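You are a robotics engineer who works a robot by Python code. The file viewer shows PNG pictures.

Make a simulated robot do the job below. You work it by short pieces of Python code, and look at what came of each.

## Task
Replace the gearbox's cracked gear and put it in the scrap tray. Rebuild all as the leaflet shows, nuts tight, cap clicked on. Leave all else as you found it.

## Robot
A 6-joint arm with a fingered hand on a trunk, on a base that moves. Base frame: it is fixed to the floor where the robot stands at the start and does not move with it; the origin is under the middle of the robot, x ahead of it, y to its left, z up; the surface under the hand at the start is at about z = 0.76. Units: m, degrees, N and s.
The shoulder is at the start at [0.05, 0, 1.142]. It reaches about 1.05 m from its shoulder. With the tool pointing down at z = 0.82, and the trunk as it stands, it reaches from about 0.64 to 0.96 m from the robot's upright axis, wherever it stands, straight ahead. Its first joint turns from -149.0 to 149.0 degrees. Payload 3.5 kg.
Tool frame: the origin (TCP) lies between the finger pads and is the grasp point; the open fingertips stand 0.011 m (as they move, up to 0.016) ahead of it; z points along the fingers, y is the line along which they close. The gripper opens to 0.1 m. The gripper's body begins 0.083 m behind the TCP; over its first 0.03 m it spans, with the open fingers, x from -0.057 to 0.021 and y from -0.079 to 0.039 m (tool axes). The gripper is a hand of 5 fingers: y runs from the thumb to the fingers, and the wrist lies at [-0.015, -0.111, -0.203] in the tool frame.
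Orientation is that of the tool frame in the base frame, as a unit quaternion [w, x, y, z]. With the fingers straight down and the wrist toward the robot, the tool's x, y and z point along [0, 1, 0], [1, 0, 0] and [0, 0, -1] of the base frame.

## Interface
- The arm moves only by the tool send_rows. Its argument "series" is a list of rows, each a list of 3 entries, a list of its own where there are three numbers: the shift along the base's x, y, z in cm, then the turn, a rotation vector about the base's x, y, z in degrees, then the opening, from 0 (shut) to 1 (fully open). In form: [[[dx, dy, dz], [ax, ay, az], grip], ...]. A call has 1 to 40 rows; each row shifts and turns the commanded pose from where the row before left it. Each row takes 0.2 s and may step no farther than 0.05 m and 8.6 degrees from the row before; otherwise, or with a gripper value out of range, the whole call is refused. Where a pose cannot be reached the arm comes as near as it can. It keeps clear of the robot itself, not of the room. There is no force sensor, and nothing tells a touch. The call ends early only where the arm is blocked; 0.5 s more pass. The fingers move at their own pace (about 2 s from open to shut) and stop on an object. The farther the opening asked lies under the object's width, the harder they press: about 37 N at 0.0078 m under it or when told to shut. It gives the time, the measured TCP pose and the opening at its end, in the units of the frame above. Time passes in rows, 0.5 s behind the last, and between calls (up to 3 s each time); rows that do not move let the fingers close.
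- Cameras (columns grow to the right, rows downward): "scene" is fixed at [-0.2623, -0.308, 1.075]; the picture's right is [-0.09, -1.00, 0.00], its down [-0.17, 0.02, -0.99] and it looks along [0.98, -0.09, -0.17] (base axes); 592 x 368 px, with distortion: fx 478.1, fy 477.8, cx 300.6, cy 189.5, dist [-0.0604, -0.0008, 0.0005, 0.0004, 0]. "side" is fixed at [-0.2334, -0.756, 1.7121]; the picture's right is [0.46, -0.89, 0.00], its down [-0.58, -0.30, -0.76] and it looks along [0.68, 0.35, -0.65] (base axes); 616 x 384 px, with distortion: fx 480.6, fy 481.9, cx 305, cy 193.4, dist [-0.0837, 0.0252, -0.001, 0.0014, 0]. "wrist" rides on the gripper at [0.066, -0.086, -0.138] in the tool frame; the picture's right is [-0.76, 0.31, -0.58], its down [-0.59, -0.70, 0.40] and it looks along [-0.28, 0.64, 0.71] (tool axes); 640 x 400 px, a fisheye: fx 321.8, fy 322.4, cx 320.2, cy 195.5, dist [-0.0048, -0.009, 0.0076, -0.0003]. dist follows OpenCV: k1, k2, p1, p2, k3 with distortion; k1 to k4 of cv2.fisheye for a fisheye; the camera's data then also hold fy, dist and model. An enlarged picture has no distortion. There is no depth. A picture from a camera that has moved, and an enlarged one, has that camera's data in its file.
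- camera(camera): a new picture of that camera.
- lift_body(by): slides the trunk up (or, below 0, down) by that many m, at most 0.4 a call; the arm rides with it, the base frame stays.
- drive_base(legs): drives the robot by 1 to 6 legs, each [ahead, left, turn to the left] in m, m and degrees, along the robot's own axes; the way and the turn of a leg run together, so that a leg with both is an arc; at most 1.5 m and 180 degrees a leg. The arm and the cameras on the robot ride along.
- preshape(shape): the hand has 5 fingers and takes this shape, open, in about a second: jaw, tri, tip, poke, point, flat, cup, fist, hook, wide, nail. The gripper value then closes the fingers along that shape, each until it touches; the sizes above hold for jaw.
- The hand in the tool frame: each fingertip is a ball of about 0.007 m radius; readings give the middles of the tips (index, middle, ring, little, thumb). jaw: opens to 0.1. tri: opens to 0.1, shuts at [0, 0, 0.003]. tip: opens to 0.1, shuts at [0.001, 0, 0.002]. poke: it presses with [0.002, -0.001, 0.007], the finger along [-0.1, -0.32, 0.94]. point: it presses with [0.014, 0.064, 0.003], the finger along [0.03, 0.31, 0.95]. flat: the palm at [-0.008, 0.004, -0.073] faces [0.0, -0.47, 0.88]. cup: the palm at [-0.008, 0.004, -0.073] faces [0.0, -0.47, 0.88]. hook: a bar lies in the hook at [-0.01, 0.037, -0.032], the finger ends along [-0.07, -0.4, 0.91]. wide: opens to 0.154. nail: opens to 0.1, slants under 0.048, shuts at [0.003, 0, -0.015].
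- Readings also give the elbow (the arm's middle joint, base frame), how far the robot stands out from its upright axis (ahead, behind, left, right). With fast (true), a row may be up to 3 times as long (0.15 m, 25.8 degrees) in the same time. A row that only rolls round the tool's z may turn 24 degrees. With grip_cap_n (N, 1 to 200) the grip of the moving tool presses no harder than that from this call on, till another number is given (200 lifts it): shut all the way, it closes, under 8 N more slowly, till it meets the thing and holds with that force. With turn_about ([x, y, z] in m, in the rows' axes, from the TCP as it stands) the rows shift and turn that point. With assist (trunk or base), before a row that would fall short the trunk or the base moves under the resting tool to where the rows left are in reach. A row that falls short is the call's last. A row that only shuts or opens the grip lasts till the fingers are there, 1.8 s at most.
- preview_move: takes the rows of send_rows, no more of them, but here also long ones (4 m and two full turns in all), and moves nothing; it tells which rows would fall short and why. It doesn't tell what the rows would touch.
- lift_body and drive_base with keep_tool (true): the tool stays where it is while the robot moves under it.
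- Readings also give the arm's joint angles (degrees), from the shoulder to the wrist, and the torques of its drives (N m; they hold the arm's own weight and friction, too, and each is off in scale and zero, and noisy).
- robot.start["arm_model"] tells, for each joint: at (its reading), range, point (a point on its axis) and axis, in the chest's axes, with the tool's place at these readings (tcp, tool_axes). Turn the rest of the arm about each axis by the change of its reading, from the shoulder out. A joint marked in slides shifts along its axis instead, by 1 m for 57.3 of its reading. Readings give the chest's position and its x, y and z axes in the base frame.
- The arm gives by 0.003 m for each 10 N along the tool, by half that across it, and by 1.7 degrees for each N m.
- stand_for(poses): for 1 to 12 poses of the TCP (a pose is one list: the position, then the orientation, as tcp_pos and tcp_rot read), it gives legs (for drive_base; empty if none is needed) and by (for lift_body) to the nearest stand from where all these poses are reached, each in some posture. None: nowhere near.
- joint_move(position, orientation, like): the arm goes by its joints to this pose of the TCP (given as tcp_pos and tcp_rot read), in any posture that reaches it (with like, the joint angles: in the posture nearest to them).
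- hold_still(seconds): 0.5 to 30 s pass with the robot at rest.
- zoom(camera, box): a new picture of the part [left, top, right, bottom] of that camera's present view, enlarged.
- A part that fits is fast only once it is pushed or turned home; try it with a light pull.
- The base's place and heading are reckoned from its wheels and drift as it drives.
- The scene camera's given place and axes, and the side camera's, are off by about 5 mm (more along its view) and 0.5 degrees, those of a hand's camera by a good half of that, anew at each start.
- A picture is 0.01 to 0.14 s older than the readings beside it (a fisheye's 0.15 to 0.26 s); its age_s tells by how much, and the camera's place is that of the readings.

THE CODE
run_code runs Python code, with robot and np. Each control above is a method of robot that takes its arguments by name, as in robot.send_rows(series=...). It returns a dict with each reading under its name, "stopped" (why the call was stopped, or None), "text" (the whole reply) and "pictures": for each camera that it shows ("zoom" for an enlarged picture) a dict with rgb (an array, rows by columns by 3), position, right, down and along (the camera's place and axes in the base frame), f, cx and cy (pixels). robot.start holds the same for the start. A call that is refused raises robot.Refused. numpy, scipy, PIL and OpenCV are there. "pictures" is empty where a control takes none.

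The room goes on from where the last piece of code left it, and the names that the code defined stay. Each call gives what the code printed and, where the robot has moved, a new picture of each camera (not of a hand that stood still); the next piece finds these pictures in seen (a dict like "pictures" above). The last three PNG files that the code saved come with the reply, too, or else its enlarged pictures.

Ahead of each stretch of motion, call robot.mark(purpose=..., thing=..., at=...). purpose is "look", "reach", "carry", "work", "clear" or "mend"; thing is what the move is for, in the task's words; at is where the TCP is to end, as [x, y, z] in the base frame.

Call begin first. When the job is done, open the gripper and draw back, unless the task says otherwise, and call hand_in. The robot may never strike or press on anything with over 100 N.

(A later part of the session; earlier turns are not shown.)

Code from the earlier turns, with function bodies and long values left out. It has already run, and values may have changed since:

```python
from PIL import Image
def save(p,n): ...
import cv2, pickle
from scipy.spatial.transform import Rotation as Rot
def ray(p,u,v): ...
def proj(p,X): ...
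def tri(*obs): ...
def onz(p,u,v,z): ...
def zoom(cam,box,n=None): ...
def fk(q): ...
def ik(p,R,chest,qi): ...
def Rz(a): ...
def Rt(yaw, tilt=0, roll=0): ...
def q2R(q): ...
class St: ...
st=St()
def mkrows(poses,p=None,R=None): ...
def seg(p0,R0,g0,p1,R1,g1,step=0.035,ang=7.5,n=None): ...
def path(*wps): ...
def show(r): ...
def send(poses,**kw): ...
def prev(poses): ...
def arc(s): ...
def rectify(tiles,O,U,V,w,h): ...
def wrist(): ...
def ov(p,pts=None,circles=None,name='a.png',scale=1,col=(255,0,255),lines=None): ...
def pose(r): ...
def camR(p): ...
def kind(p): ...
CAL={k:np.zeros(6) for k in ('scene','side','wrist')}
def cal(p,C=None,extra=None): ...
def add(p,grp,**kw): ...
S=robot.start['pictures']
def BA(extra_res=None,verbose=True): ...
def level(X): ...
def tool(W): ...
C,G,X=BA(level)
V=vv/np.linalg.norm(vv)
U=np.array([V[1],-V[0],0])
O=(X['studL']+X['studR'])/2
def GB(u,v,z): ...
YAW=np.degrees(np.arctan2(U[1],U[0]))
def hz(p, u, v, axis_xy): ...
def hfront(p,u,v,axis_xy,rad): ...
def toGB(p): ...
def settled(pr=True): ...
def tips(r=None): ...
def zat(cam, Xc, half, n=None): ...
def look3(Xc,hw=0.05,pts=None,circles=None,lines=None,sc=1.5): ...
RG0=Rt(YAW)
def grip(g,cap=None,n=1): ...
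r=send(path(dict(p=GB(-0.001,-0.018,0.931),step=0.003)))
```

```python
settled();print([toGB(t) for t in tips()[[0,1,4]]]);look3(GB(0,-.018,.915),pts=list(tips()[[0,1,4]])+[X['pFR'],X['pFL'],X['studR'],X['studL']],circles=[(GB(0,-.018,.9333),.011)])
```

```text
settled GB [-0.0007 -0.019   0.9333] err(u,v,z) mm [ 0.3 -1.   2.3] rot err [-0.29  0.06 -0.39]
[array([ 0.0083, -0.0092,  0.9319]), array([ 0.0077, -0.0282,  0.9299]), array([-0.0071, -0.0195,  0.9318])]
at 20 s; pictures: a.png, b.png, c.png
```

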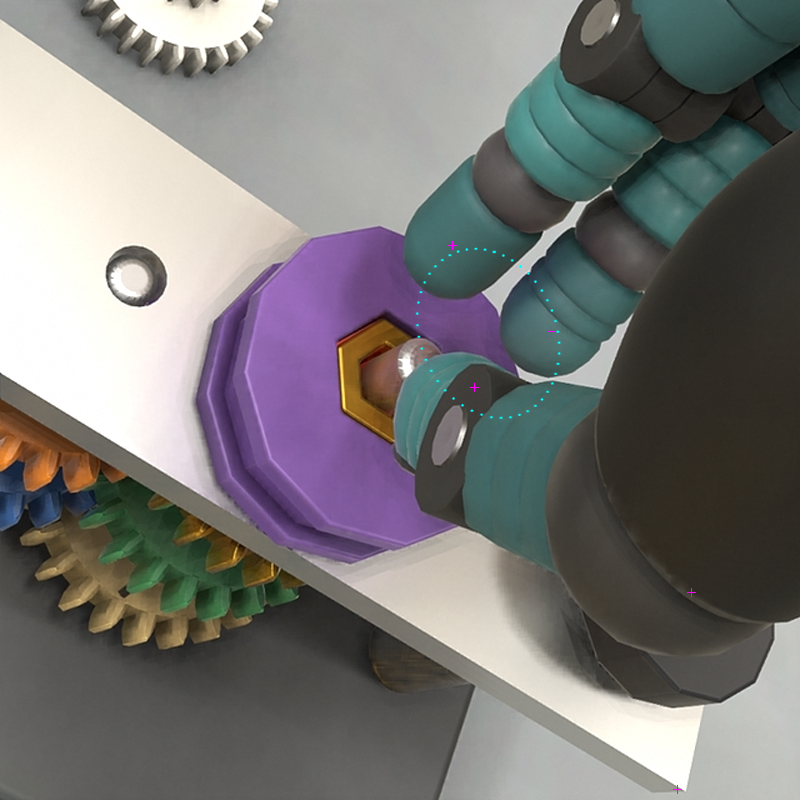

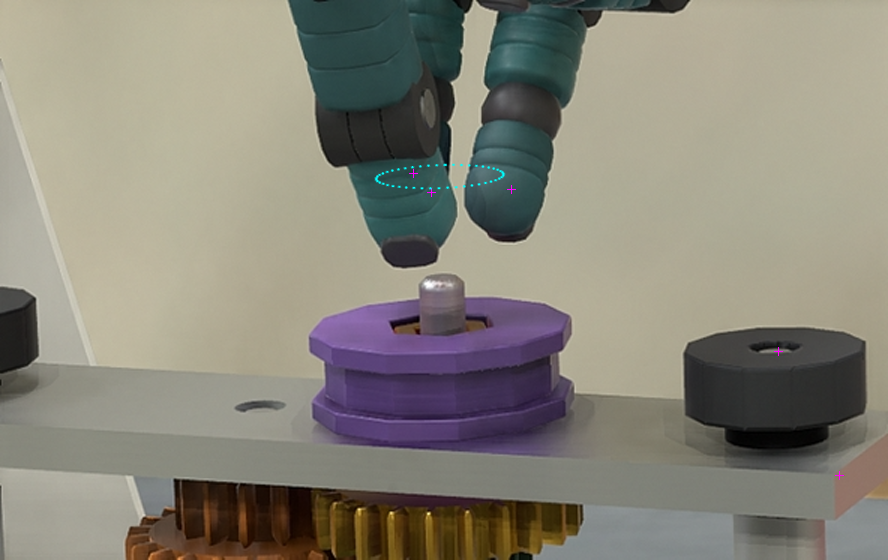

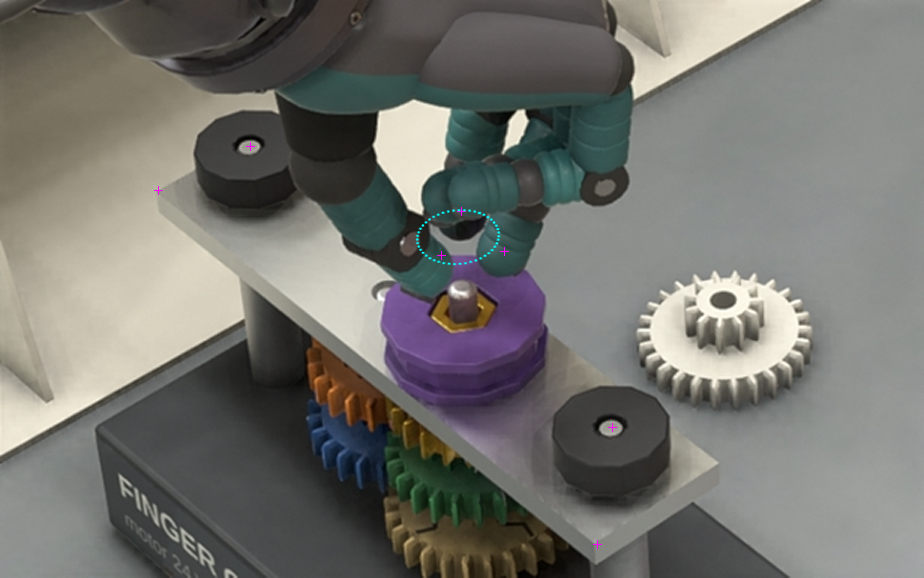

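```python
f1=zoom('side',[110,282,212,346],'a.png'); f2=zoom('side',[60,200,330,384],'b.png')
sd=robot.camera(camera='side')['pictures']['side']
print(onz(cal(sd),158,314,0.007), toGB(onz(cal(sd),158,314,0.007)))
print(onz(cal(sd),166,300,0.0), toGB(onz(cal(sd),166,300,0.0)))
print('table corner',toGB(onz(cal(sd),97,173,0.77)),toGB(onz(cal(sd),308,382,0.77)))
print(st.r['text'])
```

```text
[0.5563 0.3543 0.007 ] [-0.1366  0.5694  0.007 ]
[0.6343 0.3759 0.    ] [-0.0701  0.6156  0.    ]
table corner [-0.1691  0.5986  0.77  ] [-0.1641 -0.3823  0.77  ]
t: 18.7
tcp_pos: [0.4906, -0.2454, 0.933]
tcp_rot: [0.001, 0.817, 0.577, -0.002]
width: 0.008
shape: tri
fingertips: [[0.0099, 0.0089, 0.0014], [-0.0091, 0.0084, 0.0034], [-0.0229, -0.0169, -0.0434], [-0.0327, -0.0158, -0.0508], [-0.0005, -0.0064, 0.0015]]
joint angles: [23.2, 89.3, 0.0, 4.3, 2.7, -52.4, -4.8]
joint torques: [-0.63, 16.34, -0.64, 0.1, 0.11, 1.04, 0.03]
elbow: [0.2919, -0.1788, 1.1368]
joints allow a turn about the tool's z of: [130.0, -120.0]
trunk travel left (down, up): [-0.637, 0.073]
robot x, y, heading: [-0.1792, -0.0004, -0.2]
stands out: [0.713, 0.324, 0.31, 0.31]
chest position: [-0.1787, 0.0001, 1.1423]
chest axes: [[1.0, -0.0037, 0.0007], [0.0037, 1.0, -0.0001], [-0.0007, 0.0001, 1.0]]
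at 20 s; pictures: a.png, b.png
```

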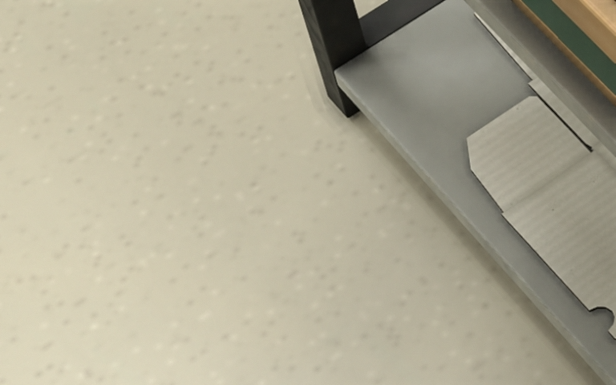

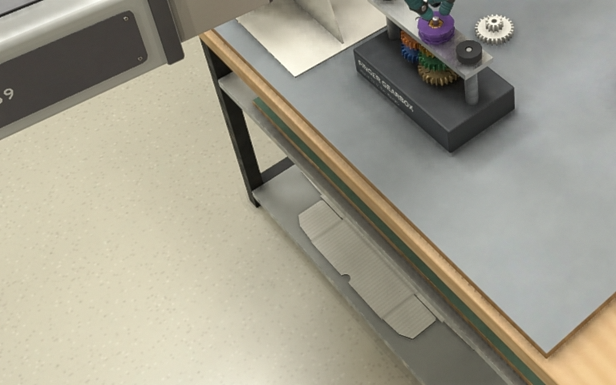

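```python
sd=robot.camera(camera='side')['pictures']['side'];Image.fromarray(cv2.resize(sd['rgb'],None,fx=2,fy=2,interpolation=cv2.INTER_CUBIC)).save('a.png')
zoom('side',[0,90,160,384],'b.png')
Image.fromarray(cv2.resize(wrist()['rgb'],None,fx=2,fy=2,interpolation=cv2.INTER_CUBIC)).save('c.png')
```

```text
at 20 s; pictures: a.png, b.png, c.png
```

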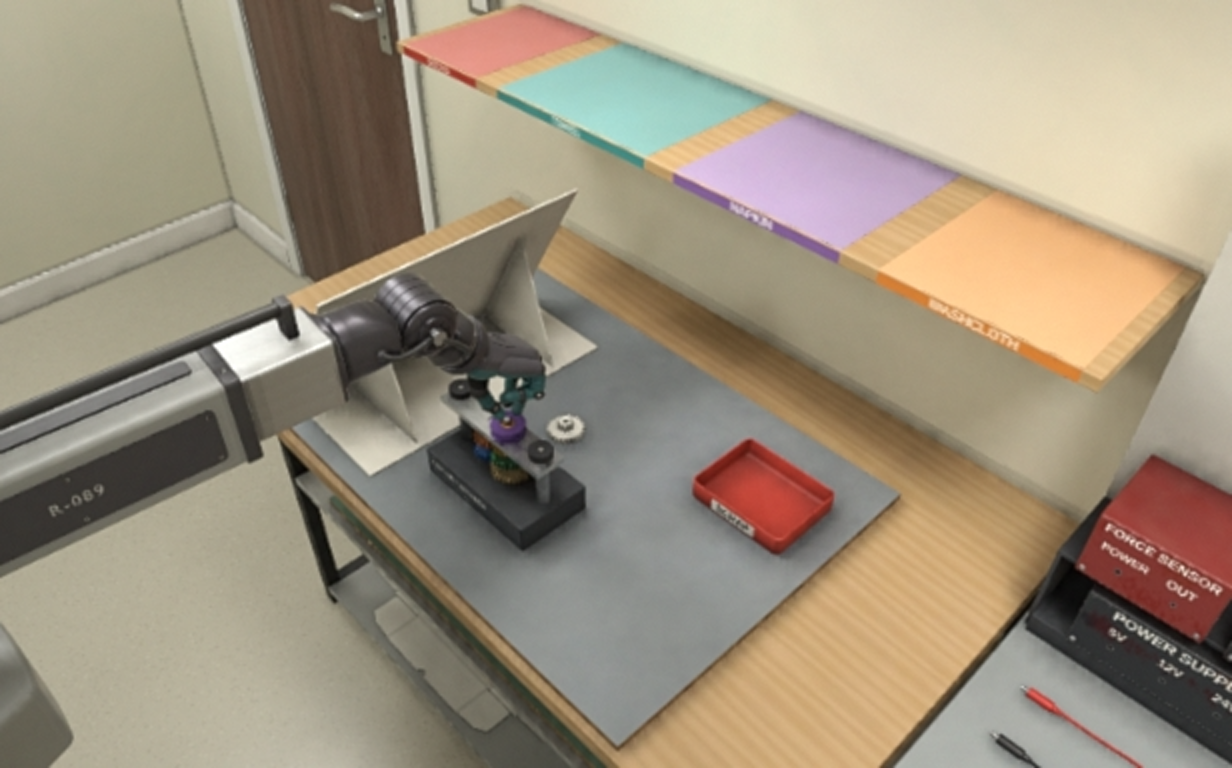

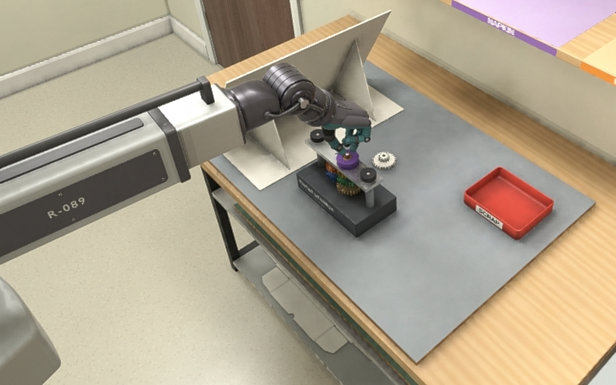

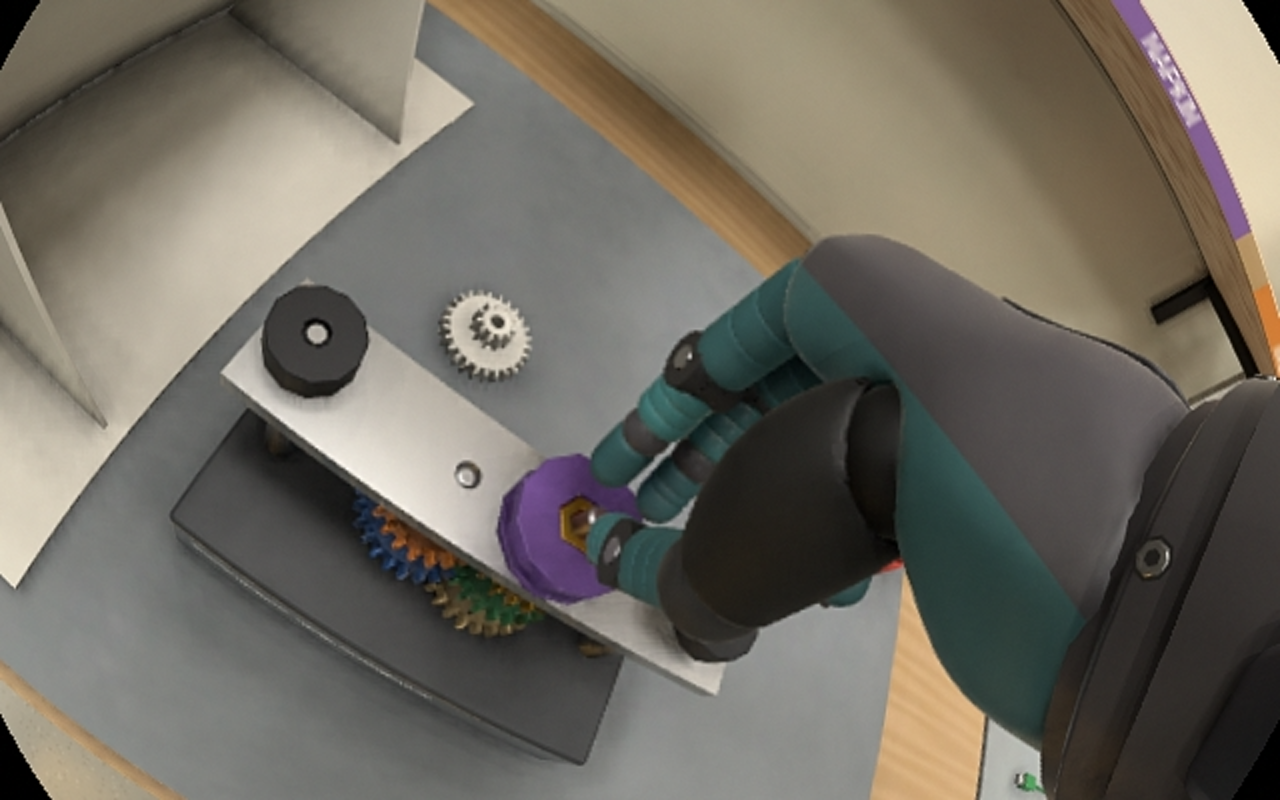

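```python
Image.fromarray(cv2.resize(seen['side']['rgb'][294:334,130:186],None,fx=12,fy=12,interpolation=cv2.INTER_NEAREST)).save('c.png')
W5=wrist()
w5a=zoom('wrist',[100,130,370,390],'a.png')
s5=zoom('scene',[165,185,263,246],'b.png')
```

```text
at 20 s; pictures: c.png, a.png, b.png
```

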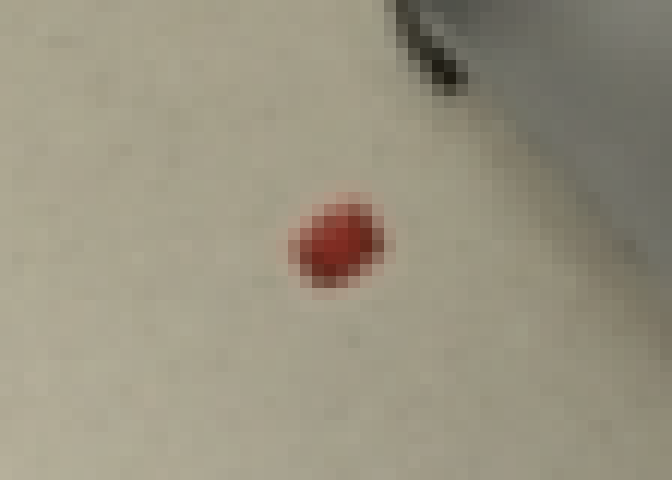

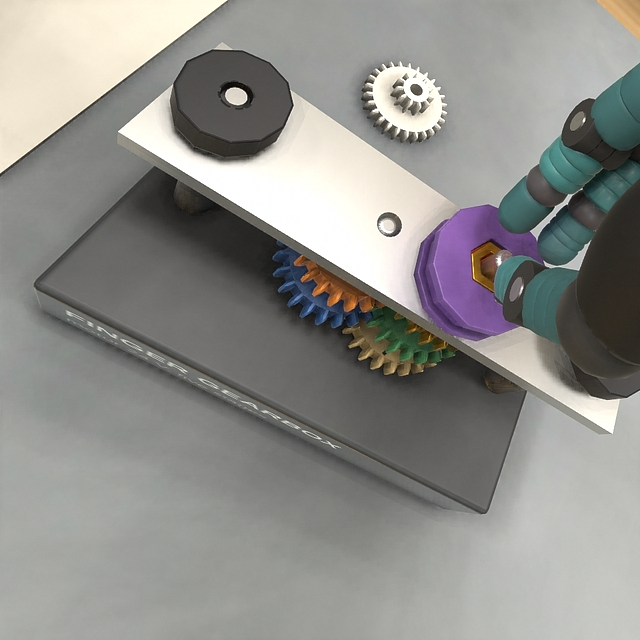

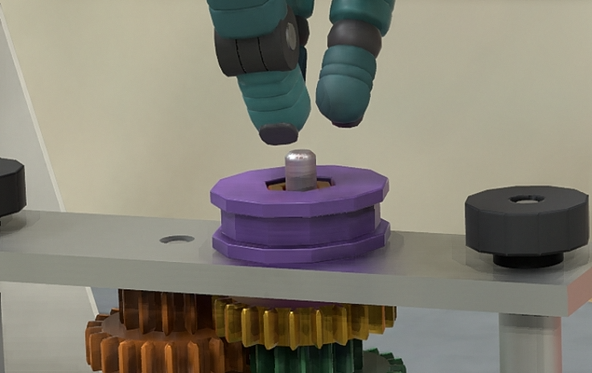

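```python
add(w5a,'W5',studL=(236,96),shA=(388,225),spare=(417,90),pFL=(117,131),pBL=(221,44),pFR=(612,433),bFL=(34,285,3))
C,G,X=BA(level);CAL.update(C)
vv=X['studL']-X['studR'];vv[2]=0;V=vv/np.linalg.norm(vv);U=np.array([V[1],-V[0],0]);O=(X['studL']+X['studR'])/2;YAW=np.degrees(np.arctan2(U[1],U[0]));RG0=Rt(YAW);print(O,YAW)
B=GB(0,-.018,0);print('shaftB',hz(s5,301,153,B),hz(s5,285,170,B),hz(s5,316,170,B))
robot.mark(purpose="reach",thing="pulley",at=list(GB(-0.001,-0.018,0.9025)))
r=send([(st.p,st.R,0.62)]+seg(st.p,st.R,0.62,GB(-0.001,-0.018,0.9025),RG0,0.62,step=0.008),grip_cap_n=6)
r=grip(0.3,cap=6)
```

```text
scene [ 0.8  1.1 19. ] [-0.01  0.06  0.17]
side [ 2.4 -0.7  3.1] [-0.01 -0.06 -0.01]
wrist [-1.4  1.1 -1.5] [-0.32 -0.2  -0.16]
W1 [-0.4  0.1 -0. ] [ 0.04  0.09 -0.05]
W4 [ 0.5 -0.5  0.1] [-0.11 -0.05  0.01]
W5 [-0.   0.3 -0.1] [0.06 0.01 0.04]
bFL [ 0.4788 -0.1173  0.8155] [1.3 1.3 2.1]
cap [ 0.4914 -0.2449  0.9215] [0.9 0.7 1.1]
foot [ 0.7495 -0.1568  0.7756] [3.4 1.7 3.2]
i4 [ 0.516  -0.2409  0.9722] [0.6 0.6 0.8]
lbn [ 0.4339 -0.0488  0.7747] [1.5 1.8 2.1]
lfar [ 0.8238 -0.1942  0.7747] [3.3 1.7 2.2]
ltf [ 0.8365 -0.1574  1.0351] [5.  2.7 1.8]
ltn [ 0.4497 -0.0094  1.0351] [3.4 2.6 1.7]
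m4 [ 0.5103 -0.2573  0.972 ] [0.6 0.6 0.7]
matFR [ 0.727  -0.7009  0.7754] [6.7 3.7 4.2]
pBL [ 0.5501 -0.1435  0.8898] [1.1 1.  1.1]
pBR [ 0.4852 -0.3279  0.8898] [1.2 0.9 1. ]
pFL [ 0.5094 -0.1286  0.8898] [1.  1.  1.1]
pFR [ 0.4441 -0.3139  0.8898] [1.  0.9 1. ]
shA [ 0.5029 -0.2112  0.8895] [1.5 1.1 3.4]
spare [ 0.6322 -0.2438  0.7946] [1.7 1.  1.9]
studL [ 0.5235 -0.153   0.9055] [1.1 0.9 1.4]
studR [ 0.4705 -0.3039  0.9055] [1.1 0.9 1.4]
big [] cost 17.656174878309926
[ 0.497  -0.2284  0.9055] -19.353132422784437
shaftB (np.float64(0.9149), 0.0001) (np.float64(0.9105), 0.0043) (np.float64(0.9102), -0.0036)
t 22.7 tcp [ 0.4916 -0.2446  0.9048] err mm [1.6 0.5 2.3] rot err [-0.25 -0.04 -0.28] w 0.0632 stopped None
   q [23.2, 86.4, 0.0, 4.4, 2.8, -49.4, -5.0] tq [-0.54, 17.22, -0.61, -1.39, 0.1, 1.02, 0.04]
t 24.4 tcp [ 0.4919 -0.2455  0.9033] err mm [ 1.9 -0.4  0.8] rot err [-0.41 -0.01 -0.28] w 0.0379 stopped None
   q [23.2, 86.4, 0.0, 4.4, 2.8, -49.4, -5.0] tq [-1.42, 16.57, -0.77, -4.74, 0.24, 0.29, 0.09]
   tips [[0.0094, 0.0257, 0.0048], [-0.0088, 0.0236, 0.0047], [-0.0228, -0.0191, -0.0478], [-0.0308, -0.0169, -0.0575], [0.0007, -0.0275, 0.003]]
at 24 s; pictures: scene, wrist, side
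```

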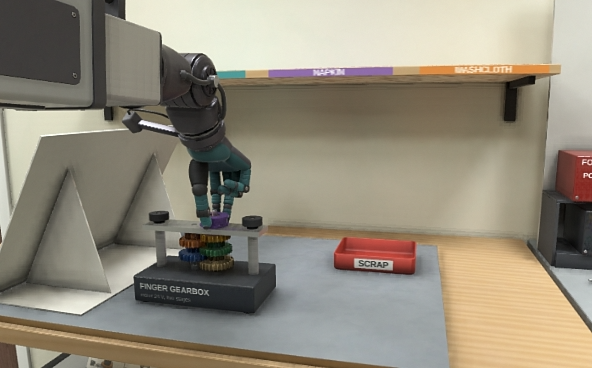

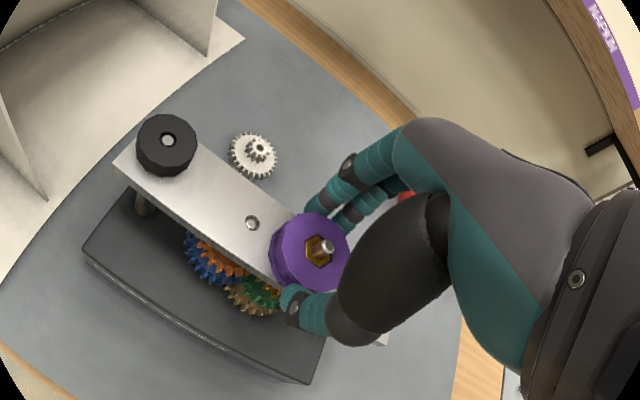

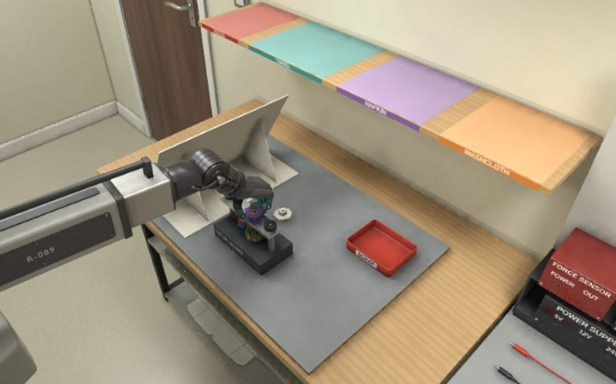

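```python
def circ(ft):
    P=np.array(ft)[[0,1,4]][:,:2];Aa=2*(P[1:]-P[0]);b=(P[1:]**2).sum(1)-(P[0]**2).sum();c=np.linalg.solve(Aa,b);return c,np.linalg.norm(P[0]-c)
settled();print([toGB(t) for t in tips()[[0,1,4]]],circ(st.r['fingertips']));look3(GB(0,-.018,.90),pts=list(tips()[[0,1,4]]),circles=[(GB(0,-.018,.906),.023)])
```

```text
settled GB [-0.     -0.0183  0.9044] err(u,v,z) mm [ 1.  -0.3  1.9] rot err [-0.3   0.03 -0.19]
[array([ 0.0257, -0.0091,  0.8996]), array([ 0.0235, -0.0272,  0.8998]), array([-0.0275, -0.0176,  0.9014])] (array([ 0.0032, -0.0006]), np.float64(0.02701750773929087))
at 24 s; pictures: a.png, b.png, c.png
```

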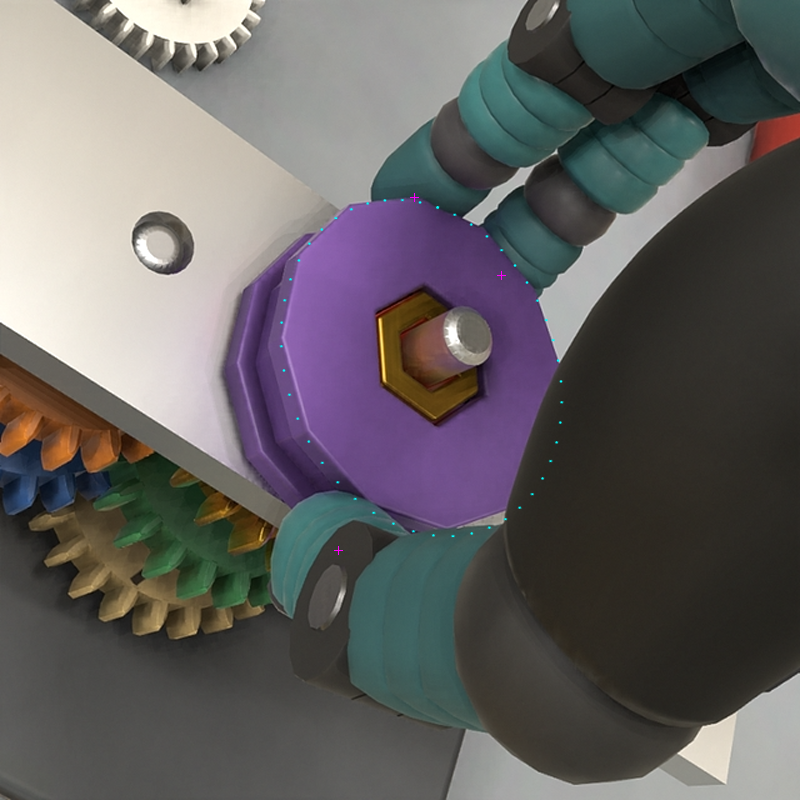

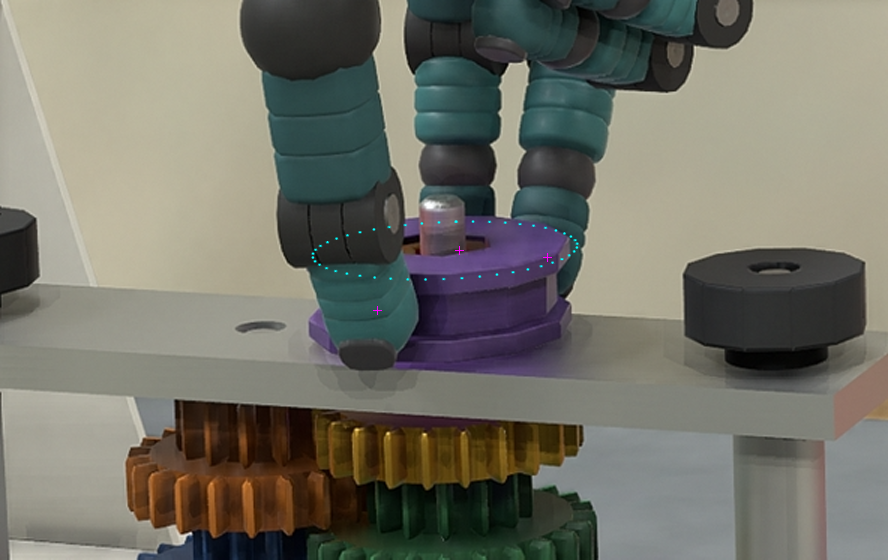

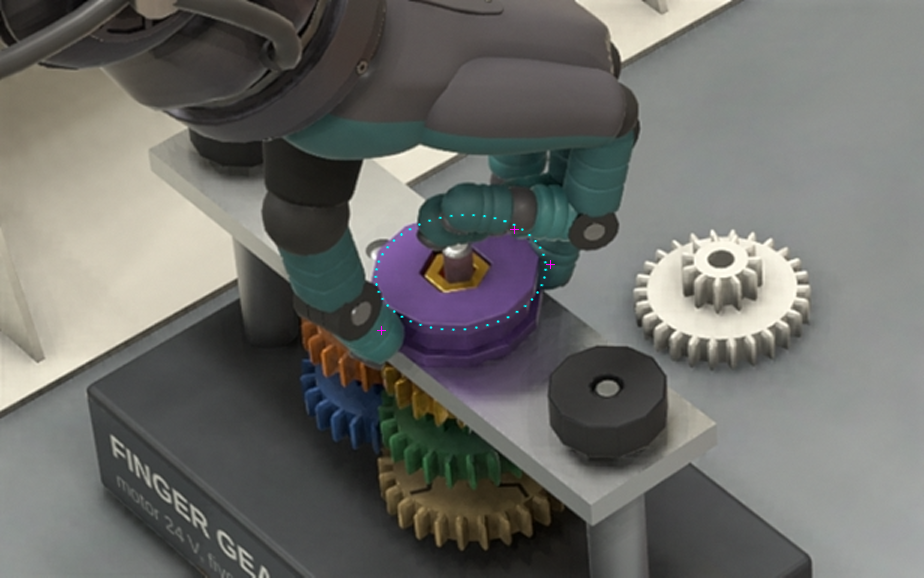

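```python
PARK=dict(pulley=(0.09,-0.225),yellow=(0.09,-0.155),nutR=(0.09,-0.285),nutL=(0.09,-0.335),blue=(-0.01,-0.17),green=(-0.01,-0.24),orange=(-0.01,-0.31),plate=(-0.10,-0.235))
ZM=0.7732
pk=PARK['pulley']
robot.mark(purpose="carry",thing="pulley",at=list(GB(pk[0],pk[1],0.785)))
r=send(path(dict(p=GB(-0.001,-0.018,0.92),step=0.003),dict(p=GB(-0.001,-0.018,0.945),step=0.007)));print(r['fingertips'],circ(r['fingertips']))
```

```text
t 26.9 tcp [ 0.4916 -0.2448  0.9458] err mm [1.6 0.3 0.8] rot err [-0.23  0.12 -0.18] w 0.031 stopped None
   q [23.2, 90.7, 0.0, 4.3, 2.6, -53.8, -4.7] tq [-0.7, 17.0, -0.68, 0.28, 0.14, 1.05, 0.04]
[[0.0085, 0.023, 0.0027], [-0.0093, 0.0181, 0.0039], [-0.0241, -0.0187, -0.0541], [-0.0319, -0.0164, -0.0595], [-0.0013, -0.0262, 0.0032]] (array([ 0.0058, -0.002 ]), np.float64(0.025185115227727924))
at 27 s; pictures: scene, wrist, side
```

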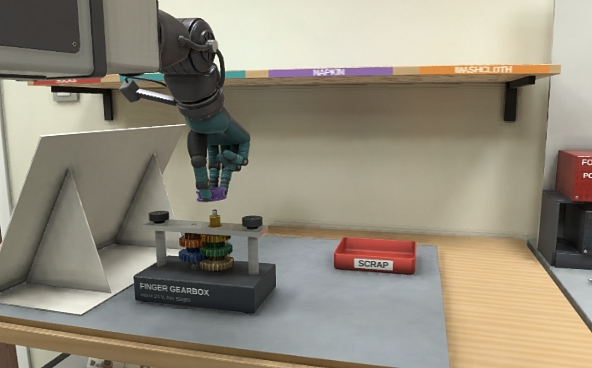

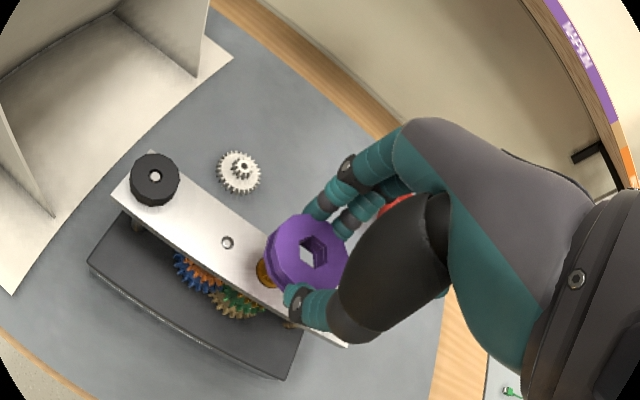

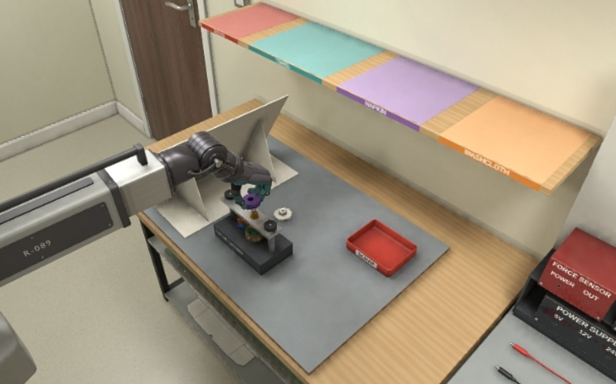

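```python
settled();look3(GB(0,-.018,.925),circles=[(st.mp+[0,0,0.0016],.023),(GB(0,-.018,.915),.004)])
```

```text
settled GB [ 0.0002 -0.0171  0.9452] err(u,v,z) mm [1.2 0.9 0.2] rot err [-0.37  0.06 -0.22]
at 27 s; pictures: a.png, b.png, c.png
```

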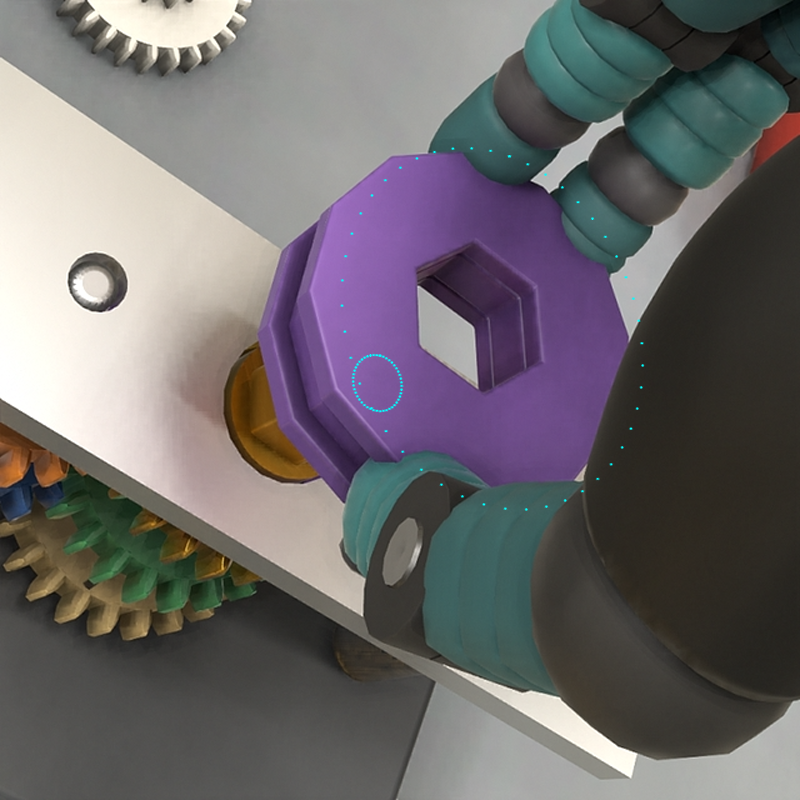

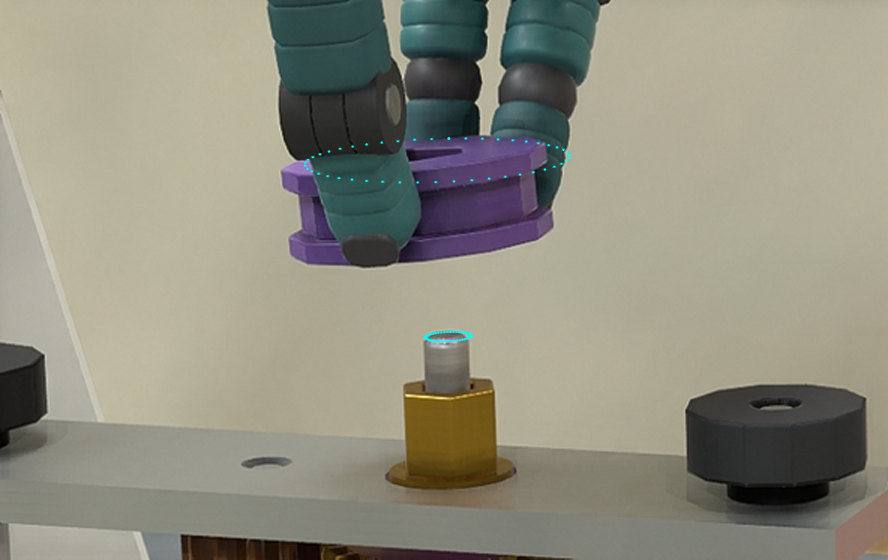

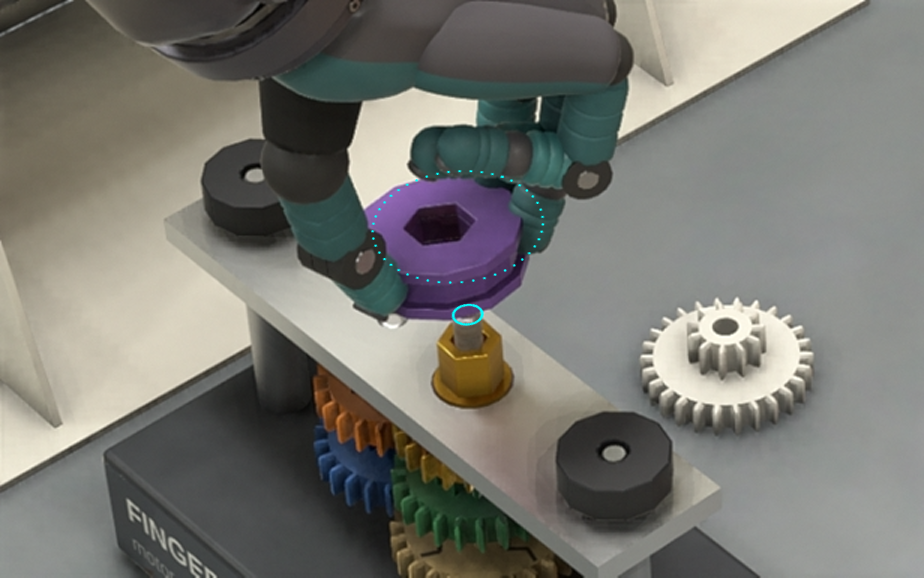

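```python
def curve(pts,R1=None,g1=None,step=0.03,ang=7.5,g0=None):
    # smooth path through control points (corners cut), orientation and opening blended on the way
    P=np.array([st.p]+[np.array(x,float) for x in pts])
    for _ in range(3):
        Q=[P[0]]
        for a,b in zip(P[:-1],P[1:]): Q+=[0.75*a+0.25*b,0.25*a+0.75*b]
        P=np.array(Q+[P[-1]])
    s=np.r_[0,np.cumsum(np.linalg.norm(np.diff(P,axis=0),axis=1))]
    R1=st.R if R1 is None else R1;g1=st.g if g1 is None else g1;g0=st.g if g0 is None else g0
    rv=Rot.from_matrix(R1@st.R.T).as_rotvec()
    n=int(np.ceil(1.25*max(s[-1]/step,np.degrees(np.linalg.norm(rv))/ang,1)))
    t=np.arange(1,n+1)/n;f=0.5*t+0.5*(3*t**2-2*t**3)
    return [(np.array([np.interp(x*s[-1],s,P[:,i]) for i in range(3)]),Rot.from_rotvec(rv*x).as_matrix()@st.R,g0+(g1-g0)*min(1,x*1.4)) for x in f]
def then(poses,p=None,R=None,g=None,**kw):
    p0,R0,g0=poses[-1]
    return poses+seg(p0,R0,g0,p0 if p is None else p,R0 if R is None else R,g0 if g is None else g,**kw)
P=curve([GB(0.06,-0.13,0.95),GB(pk[0],pk[1]-0.004,0.90),GB(pk[0],pk[1]-0.004,0.80)])
r=send(P);print(r['fingertips'])
```

```text
t 30.9 tcp [ 0.506  -0.4729  0.8009] err mm [0.  1.4 0.9] rot err [-0.25 -0.04 -0.28] w 0.0289 stopped None
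   q [40.4, 78.7, 0.0, 12.8, 17.5, -44.8, -29.8] tq [-0.8, 20.73, -0.61, -4.64, 0.31, 0.86, 0.08]
[[0.0089, 0.0224, 0.0048], [-0.008, 0.0181, 0.0057], [-0.0241, -0.0179, -0.0482], [-0.0322, -0.017, -0.0549], [-0.0013, -0.0262, 0.0032]]
at 31 s; pictures: scene, wrist, side
```

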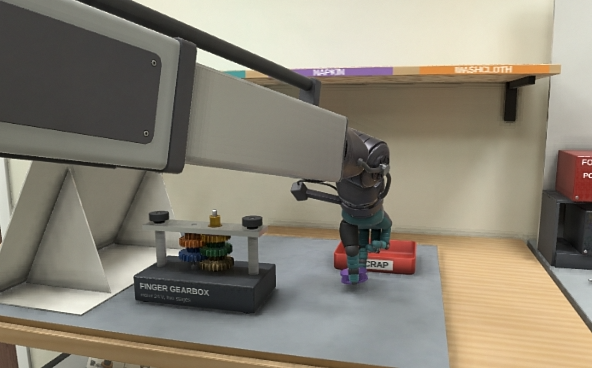

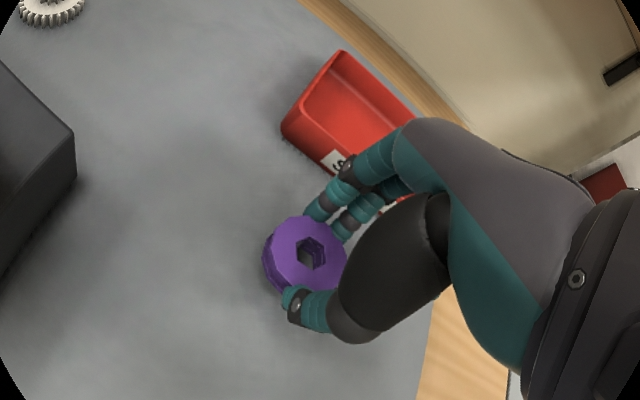

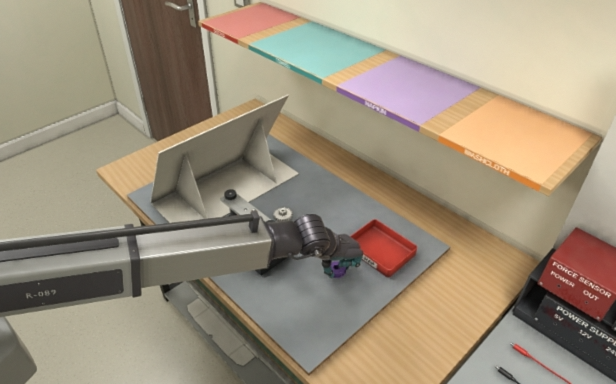

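```python
settled();look3(GB(pk[0],pk[1],.79),circles=[(GB(pk[0],pk[1],ZM),.023),(GB(pk[0],pk[1],st.mp[2]+0.0),.023,(255,255,0))])
zoom('side',[0,130,260,384],'c.png');None
```

```text
settled GB [ 0.0887 -0.2279  0.8009] err(u,v,z) mm [-1.3  1.1  0.9] rot err [-0.13  0.09 -0.22]
at 31 s; pictures: a.png, b.png, c.png
```

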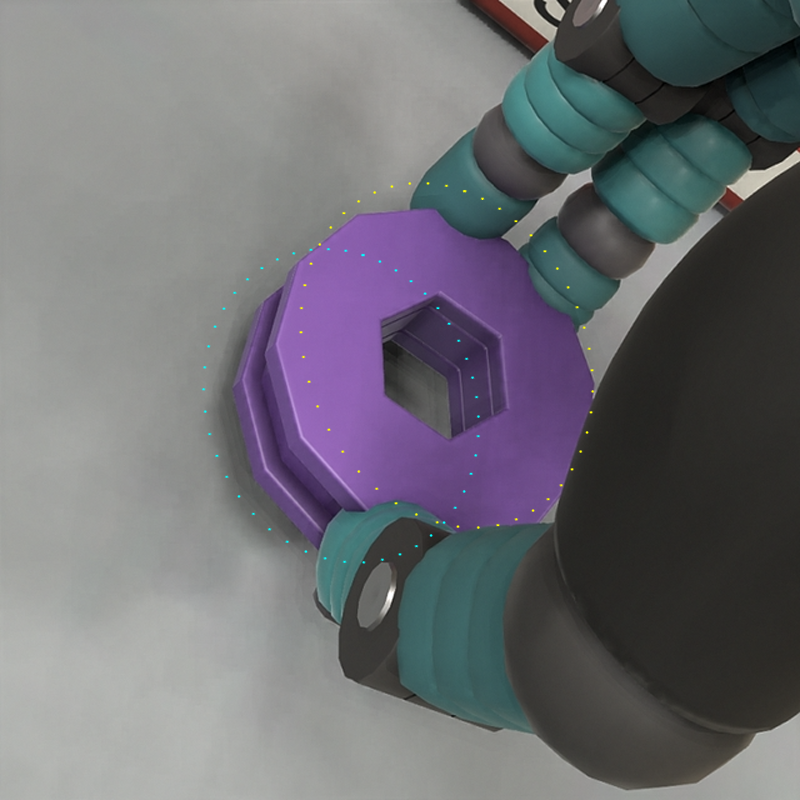

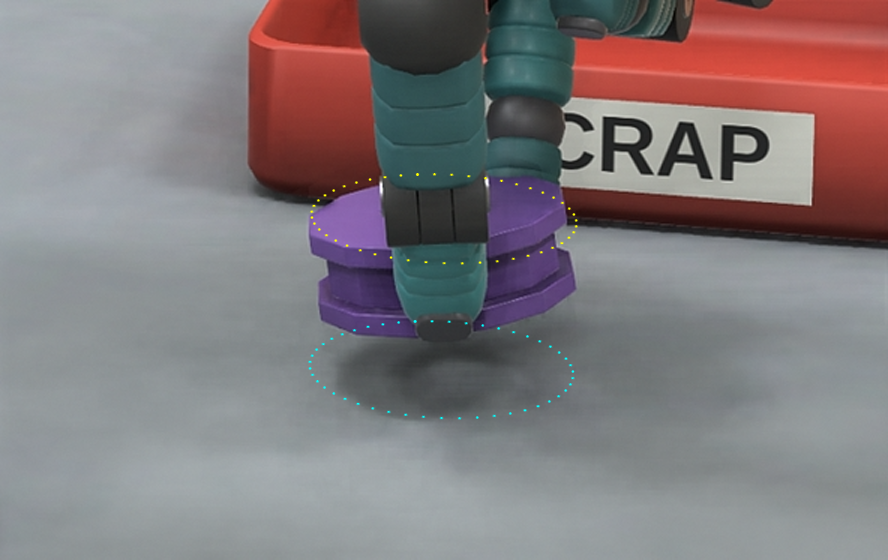

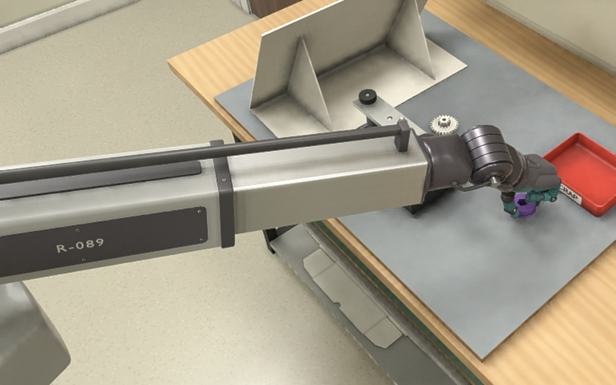

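```python
r=send(path(dict(p=GB(pk[0],pk[1]-0.004,0.787),step=0.004)))
robot.mark(purpose="clear",thing="pulley",at=list(GB(pk[0],pk[1]-0.004,0.83)))
r=send([(st.p,st.R,0.56)]+seg(st.p,st.R,0.56,st.p+[0,0,0.035],st.R,0.56,step=0.012))
def nutpose(v,rel,z,off=(0,0.0)):
    R=Rt(YAW+rel);return GB(0,v,z)-R@np.array([off[0],off[1],0]),R
pN,RN=nutpose(-0.08,-110,0.925)
robot.mark(purpose="reach",thing="right nut",at=list(GB(0,-0.08,0.9045)))
P=curve([GB(pk[0],pk[1],0.93),GB(0.01,-0.10,0.97),pN],R1=RN,g1=0.48)
prev(P)
r=send(P);print(r['fingertips'])
```

```text
t 32.2 tcp [ 0.5052 -0.4731  0.7887] err mm [-0.8  1.2  1.7] rot err [-0.25 -0.04 -0.28] w 0.0297 stopped None
   q [40.4, 77.7, 0.0, 13.0, 17.9, -43.9, -30.2] tq [-0.46, 20.39, -0.69, -5.75, 0.31, 0.91, 0.02]
t 34.5 tcp [ 0.5055 -0.4726  0.8239] err mm [-0.5  1.7  1.9] rot err [-0.25 -0.04 -0.28] w 0.0572 stopped None
   q [40.3, 80.5, 0.0, 12.6, 16.9, -46.6, -28.9] tq [-0.82, 20.0, -0.66, -4.08, 0.33, 0.89, 0.03]
every row is in reach
fingertips at the last pose, as now bent (base frame): [[0.455, -0.336, 0.922], [0.441, -0.326, 0.922], [0.464, -0.275, 0.967], [0.455, -0.271, 0.975], [0.493, -0.275, 0.923]]
t 38.9 tcp [ 0.4712 -0.3013  0.9262] err mm [0.8 2.6 1.2] rot err [-0.11  0.04 -0.05] w 0.0495 stopped None
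   q [17.2, 88.9, 0.0, 12.1, -34.8, -102.3, 108.6] tq [-0.2, 19.92, -0.62, -0.12, -0.67, -0.1, 0.04]
[[0.0077, 0.0309, 0.0037], [-0.0089, 0.0311, 0.0038], [-0.0236, -0.017, -0.0414], [-0.0333, -0.0157, -0.0484], [0.0004, -0.0317, 0.0032]]
at 39 s; pictures: scene, wrist, side
```

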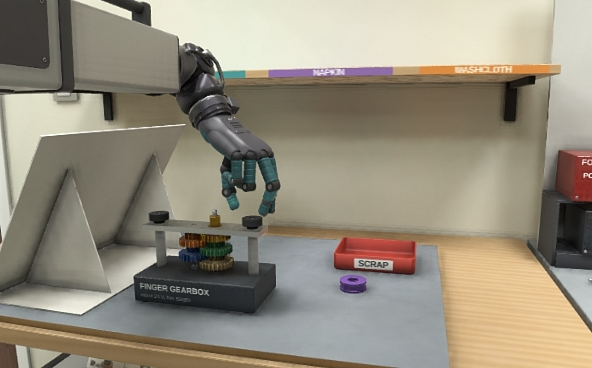

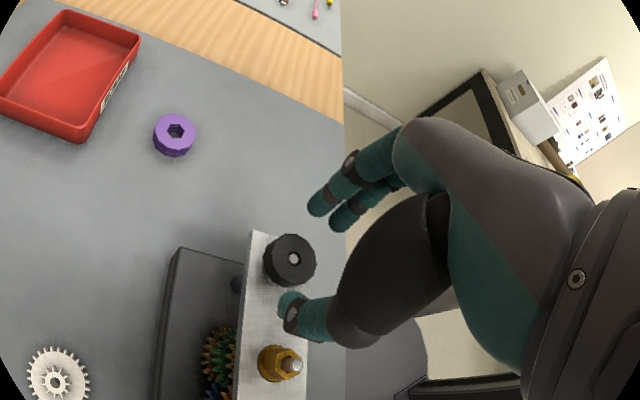

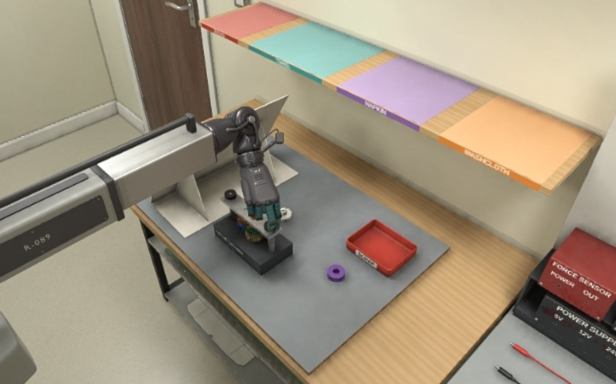

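```python
settled();look3(GB(0,-.08,.905),circles=[(GB(0,-.08,.906),.016)],pts=list(tips()[[0,1,4]]));print([toGB(t) for t in tips()[[0,1,4]]])
```

```text
settled GB [ 0.0003 -0.077   0.9263] err(u,v,z) mm [0.3 3.  1.3] rot err [ 0.07  0.16 -0.14]
[array([-0.0032, -0.1087,  0.9226]), array([-0.0188, -0.1032,  0.9225]), array([ 0.0115, -0.0474,  0.923 ])]
at 39 s; pictures: a.png, b.png, c.png
```

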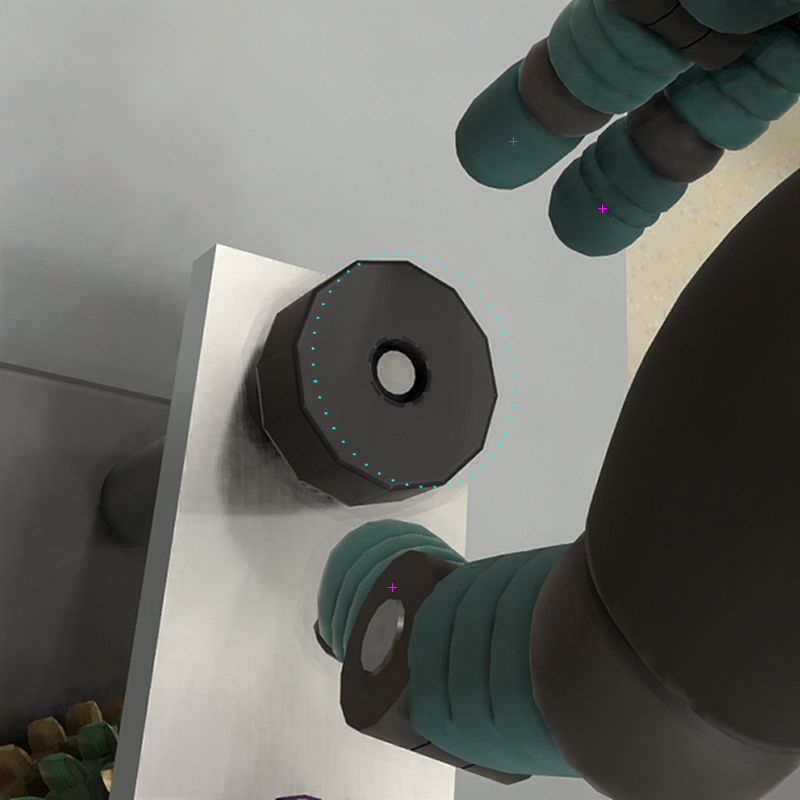

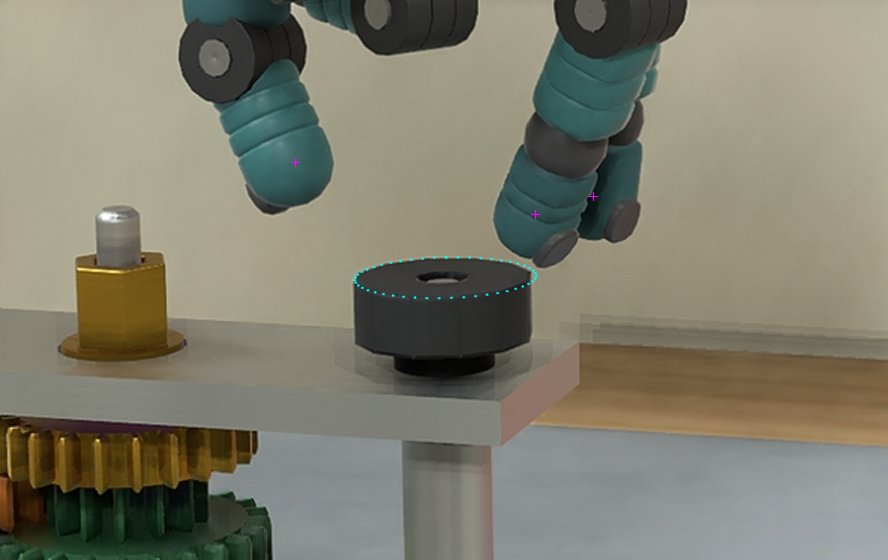

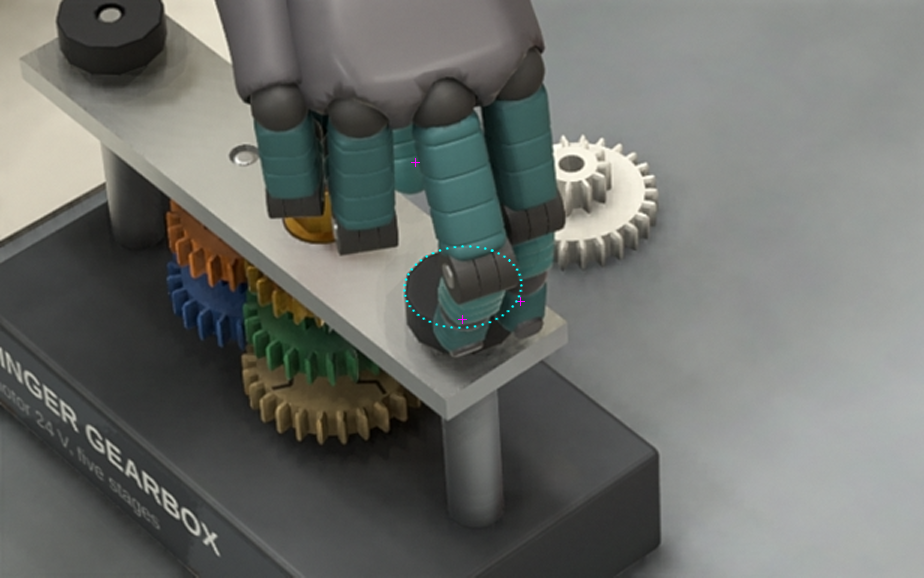

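```python
W6=wrist();r6=st.r
w6a=zoom('wrist',[150,205,345,400],'a.png');w6b=zoom('wrist',[10,90,240,400],'b.png')
s6=zoom('scene',[200,180,298,241],'c.png')
```

```text
at 39 s; pictures: a.png, b.png, c.png
```

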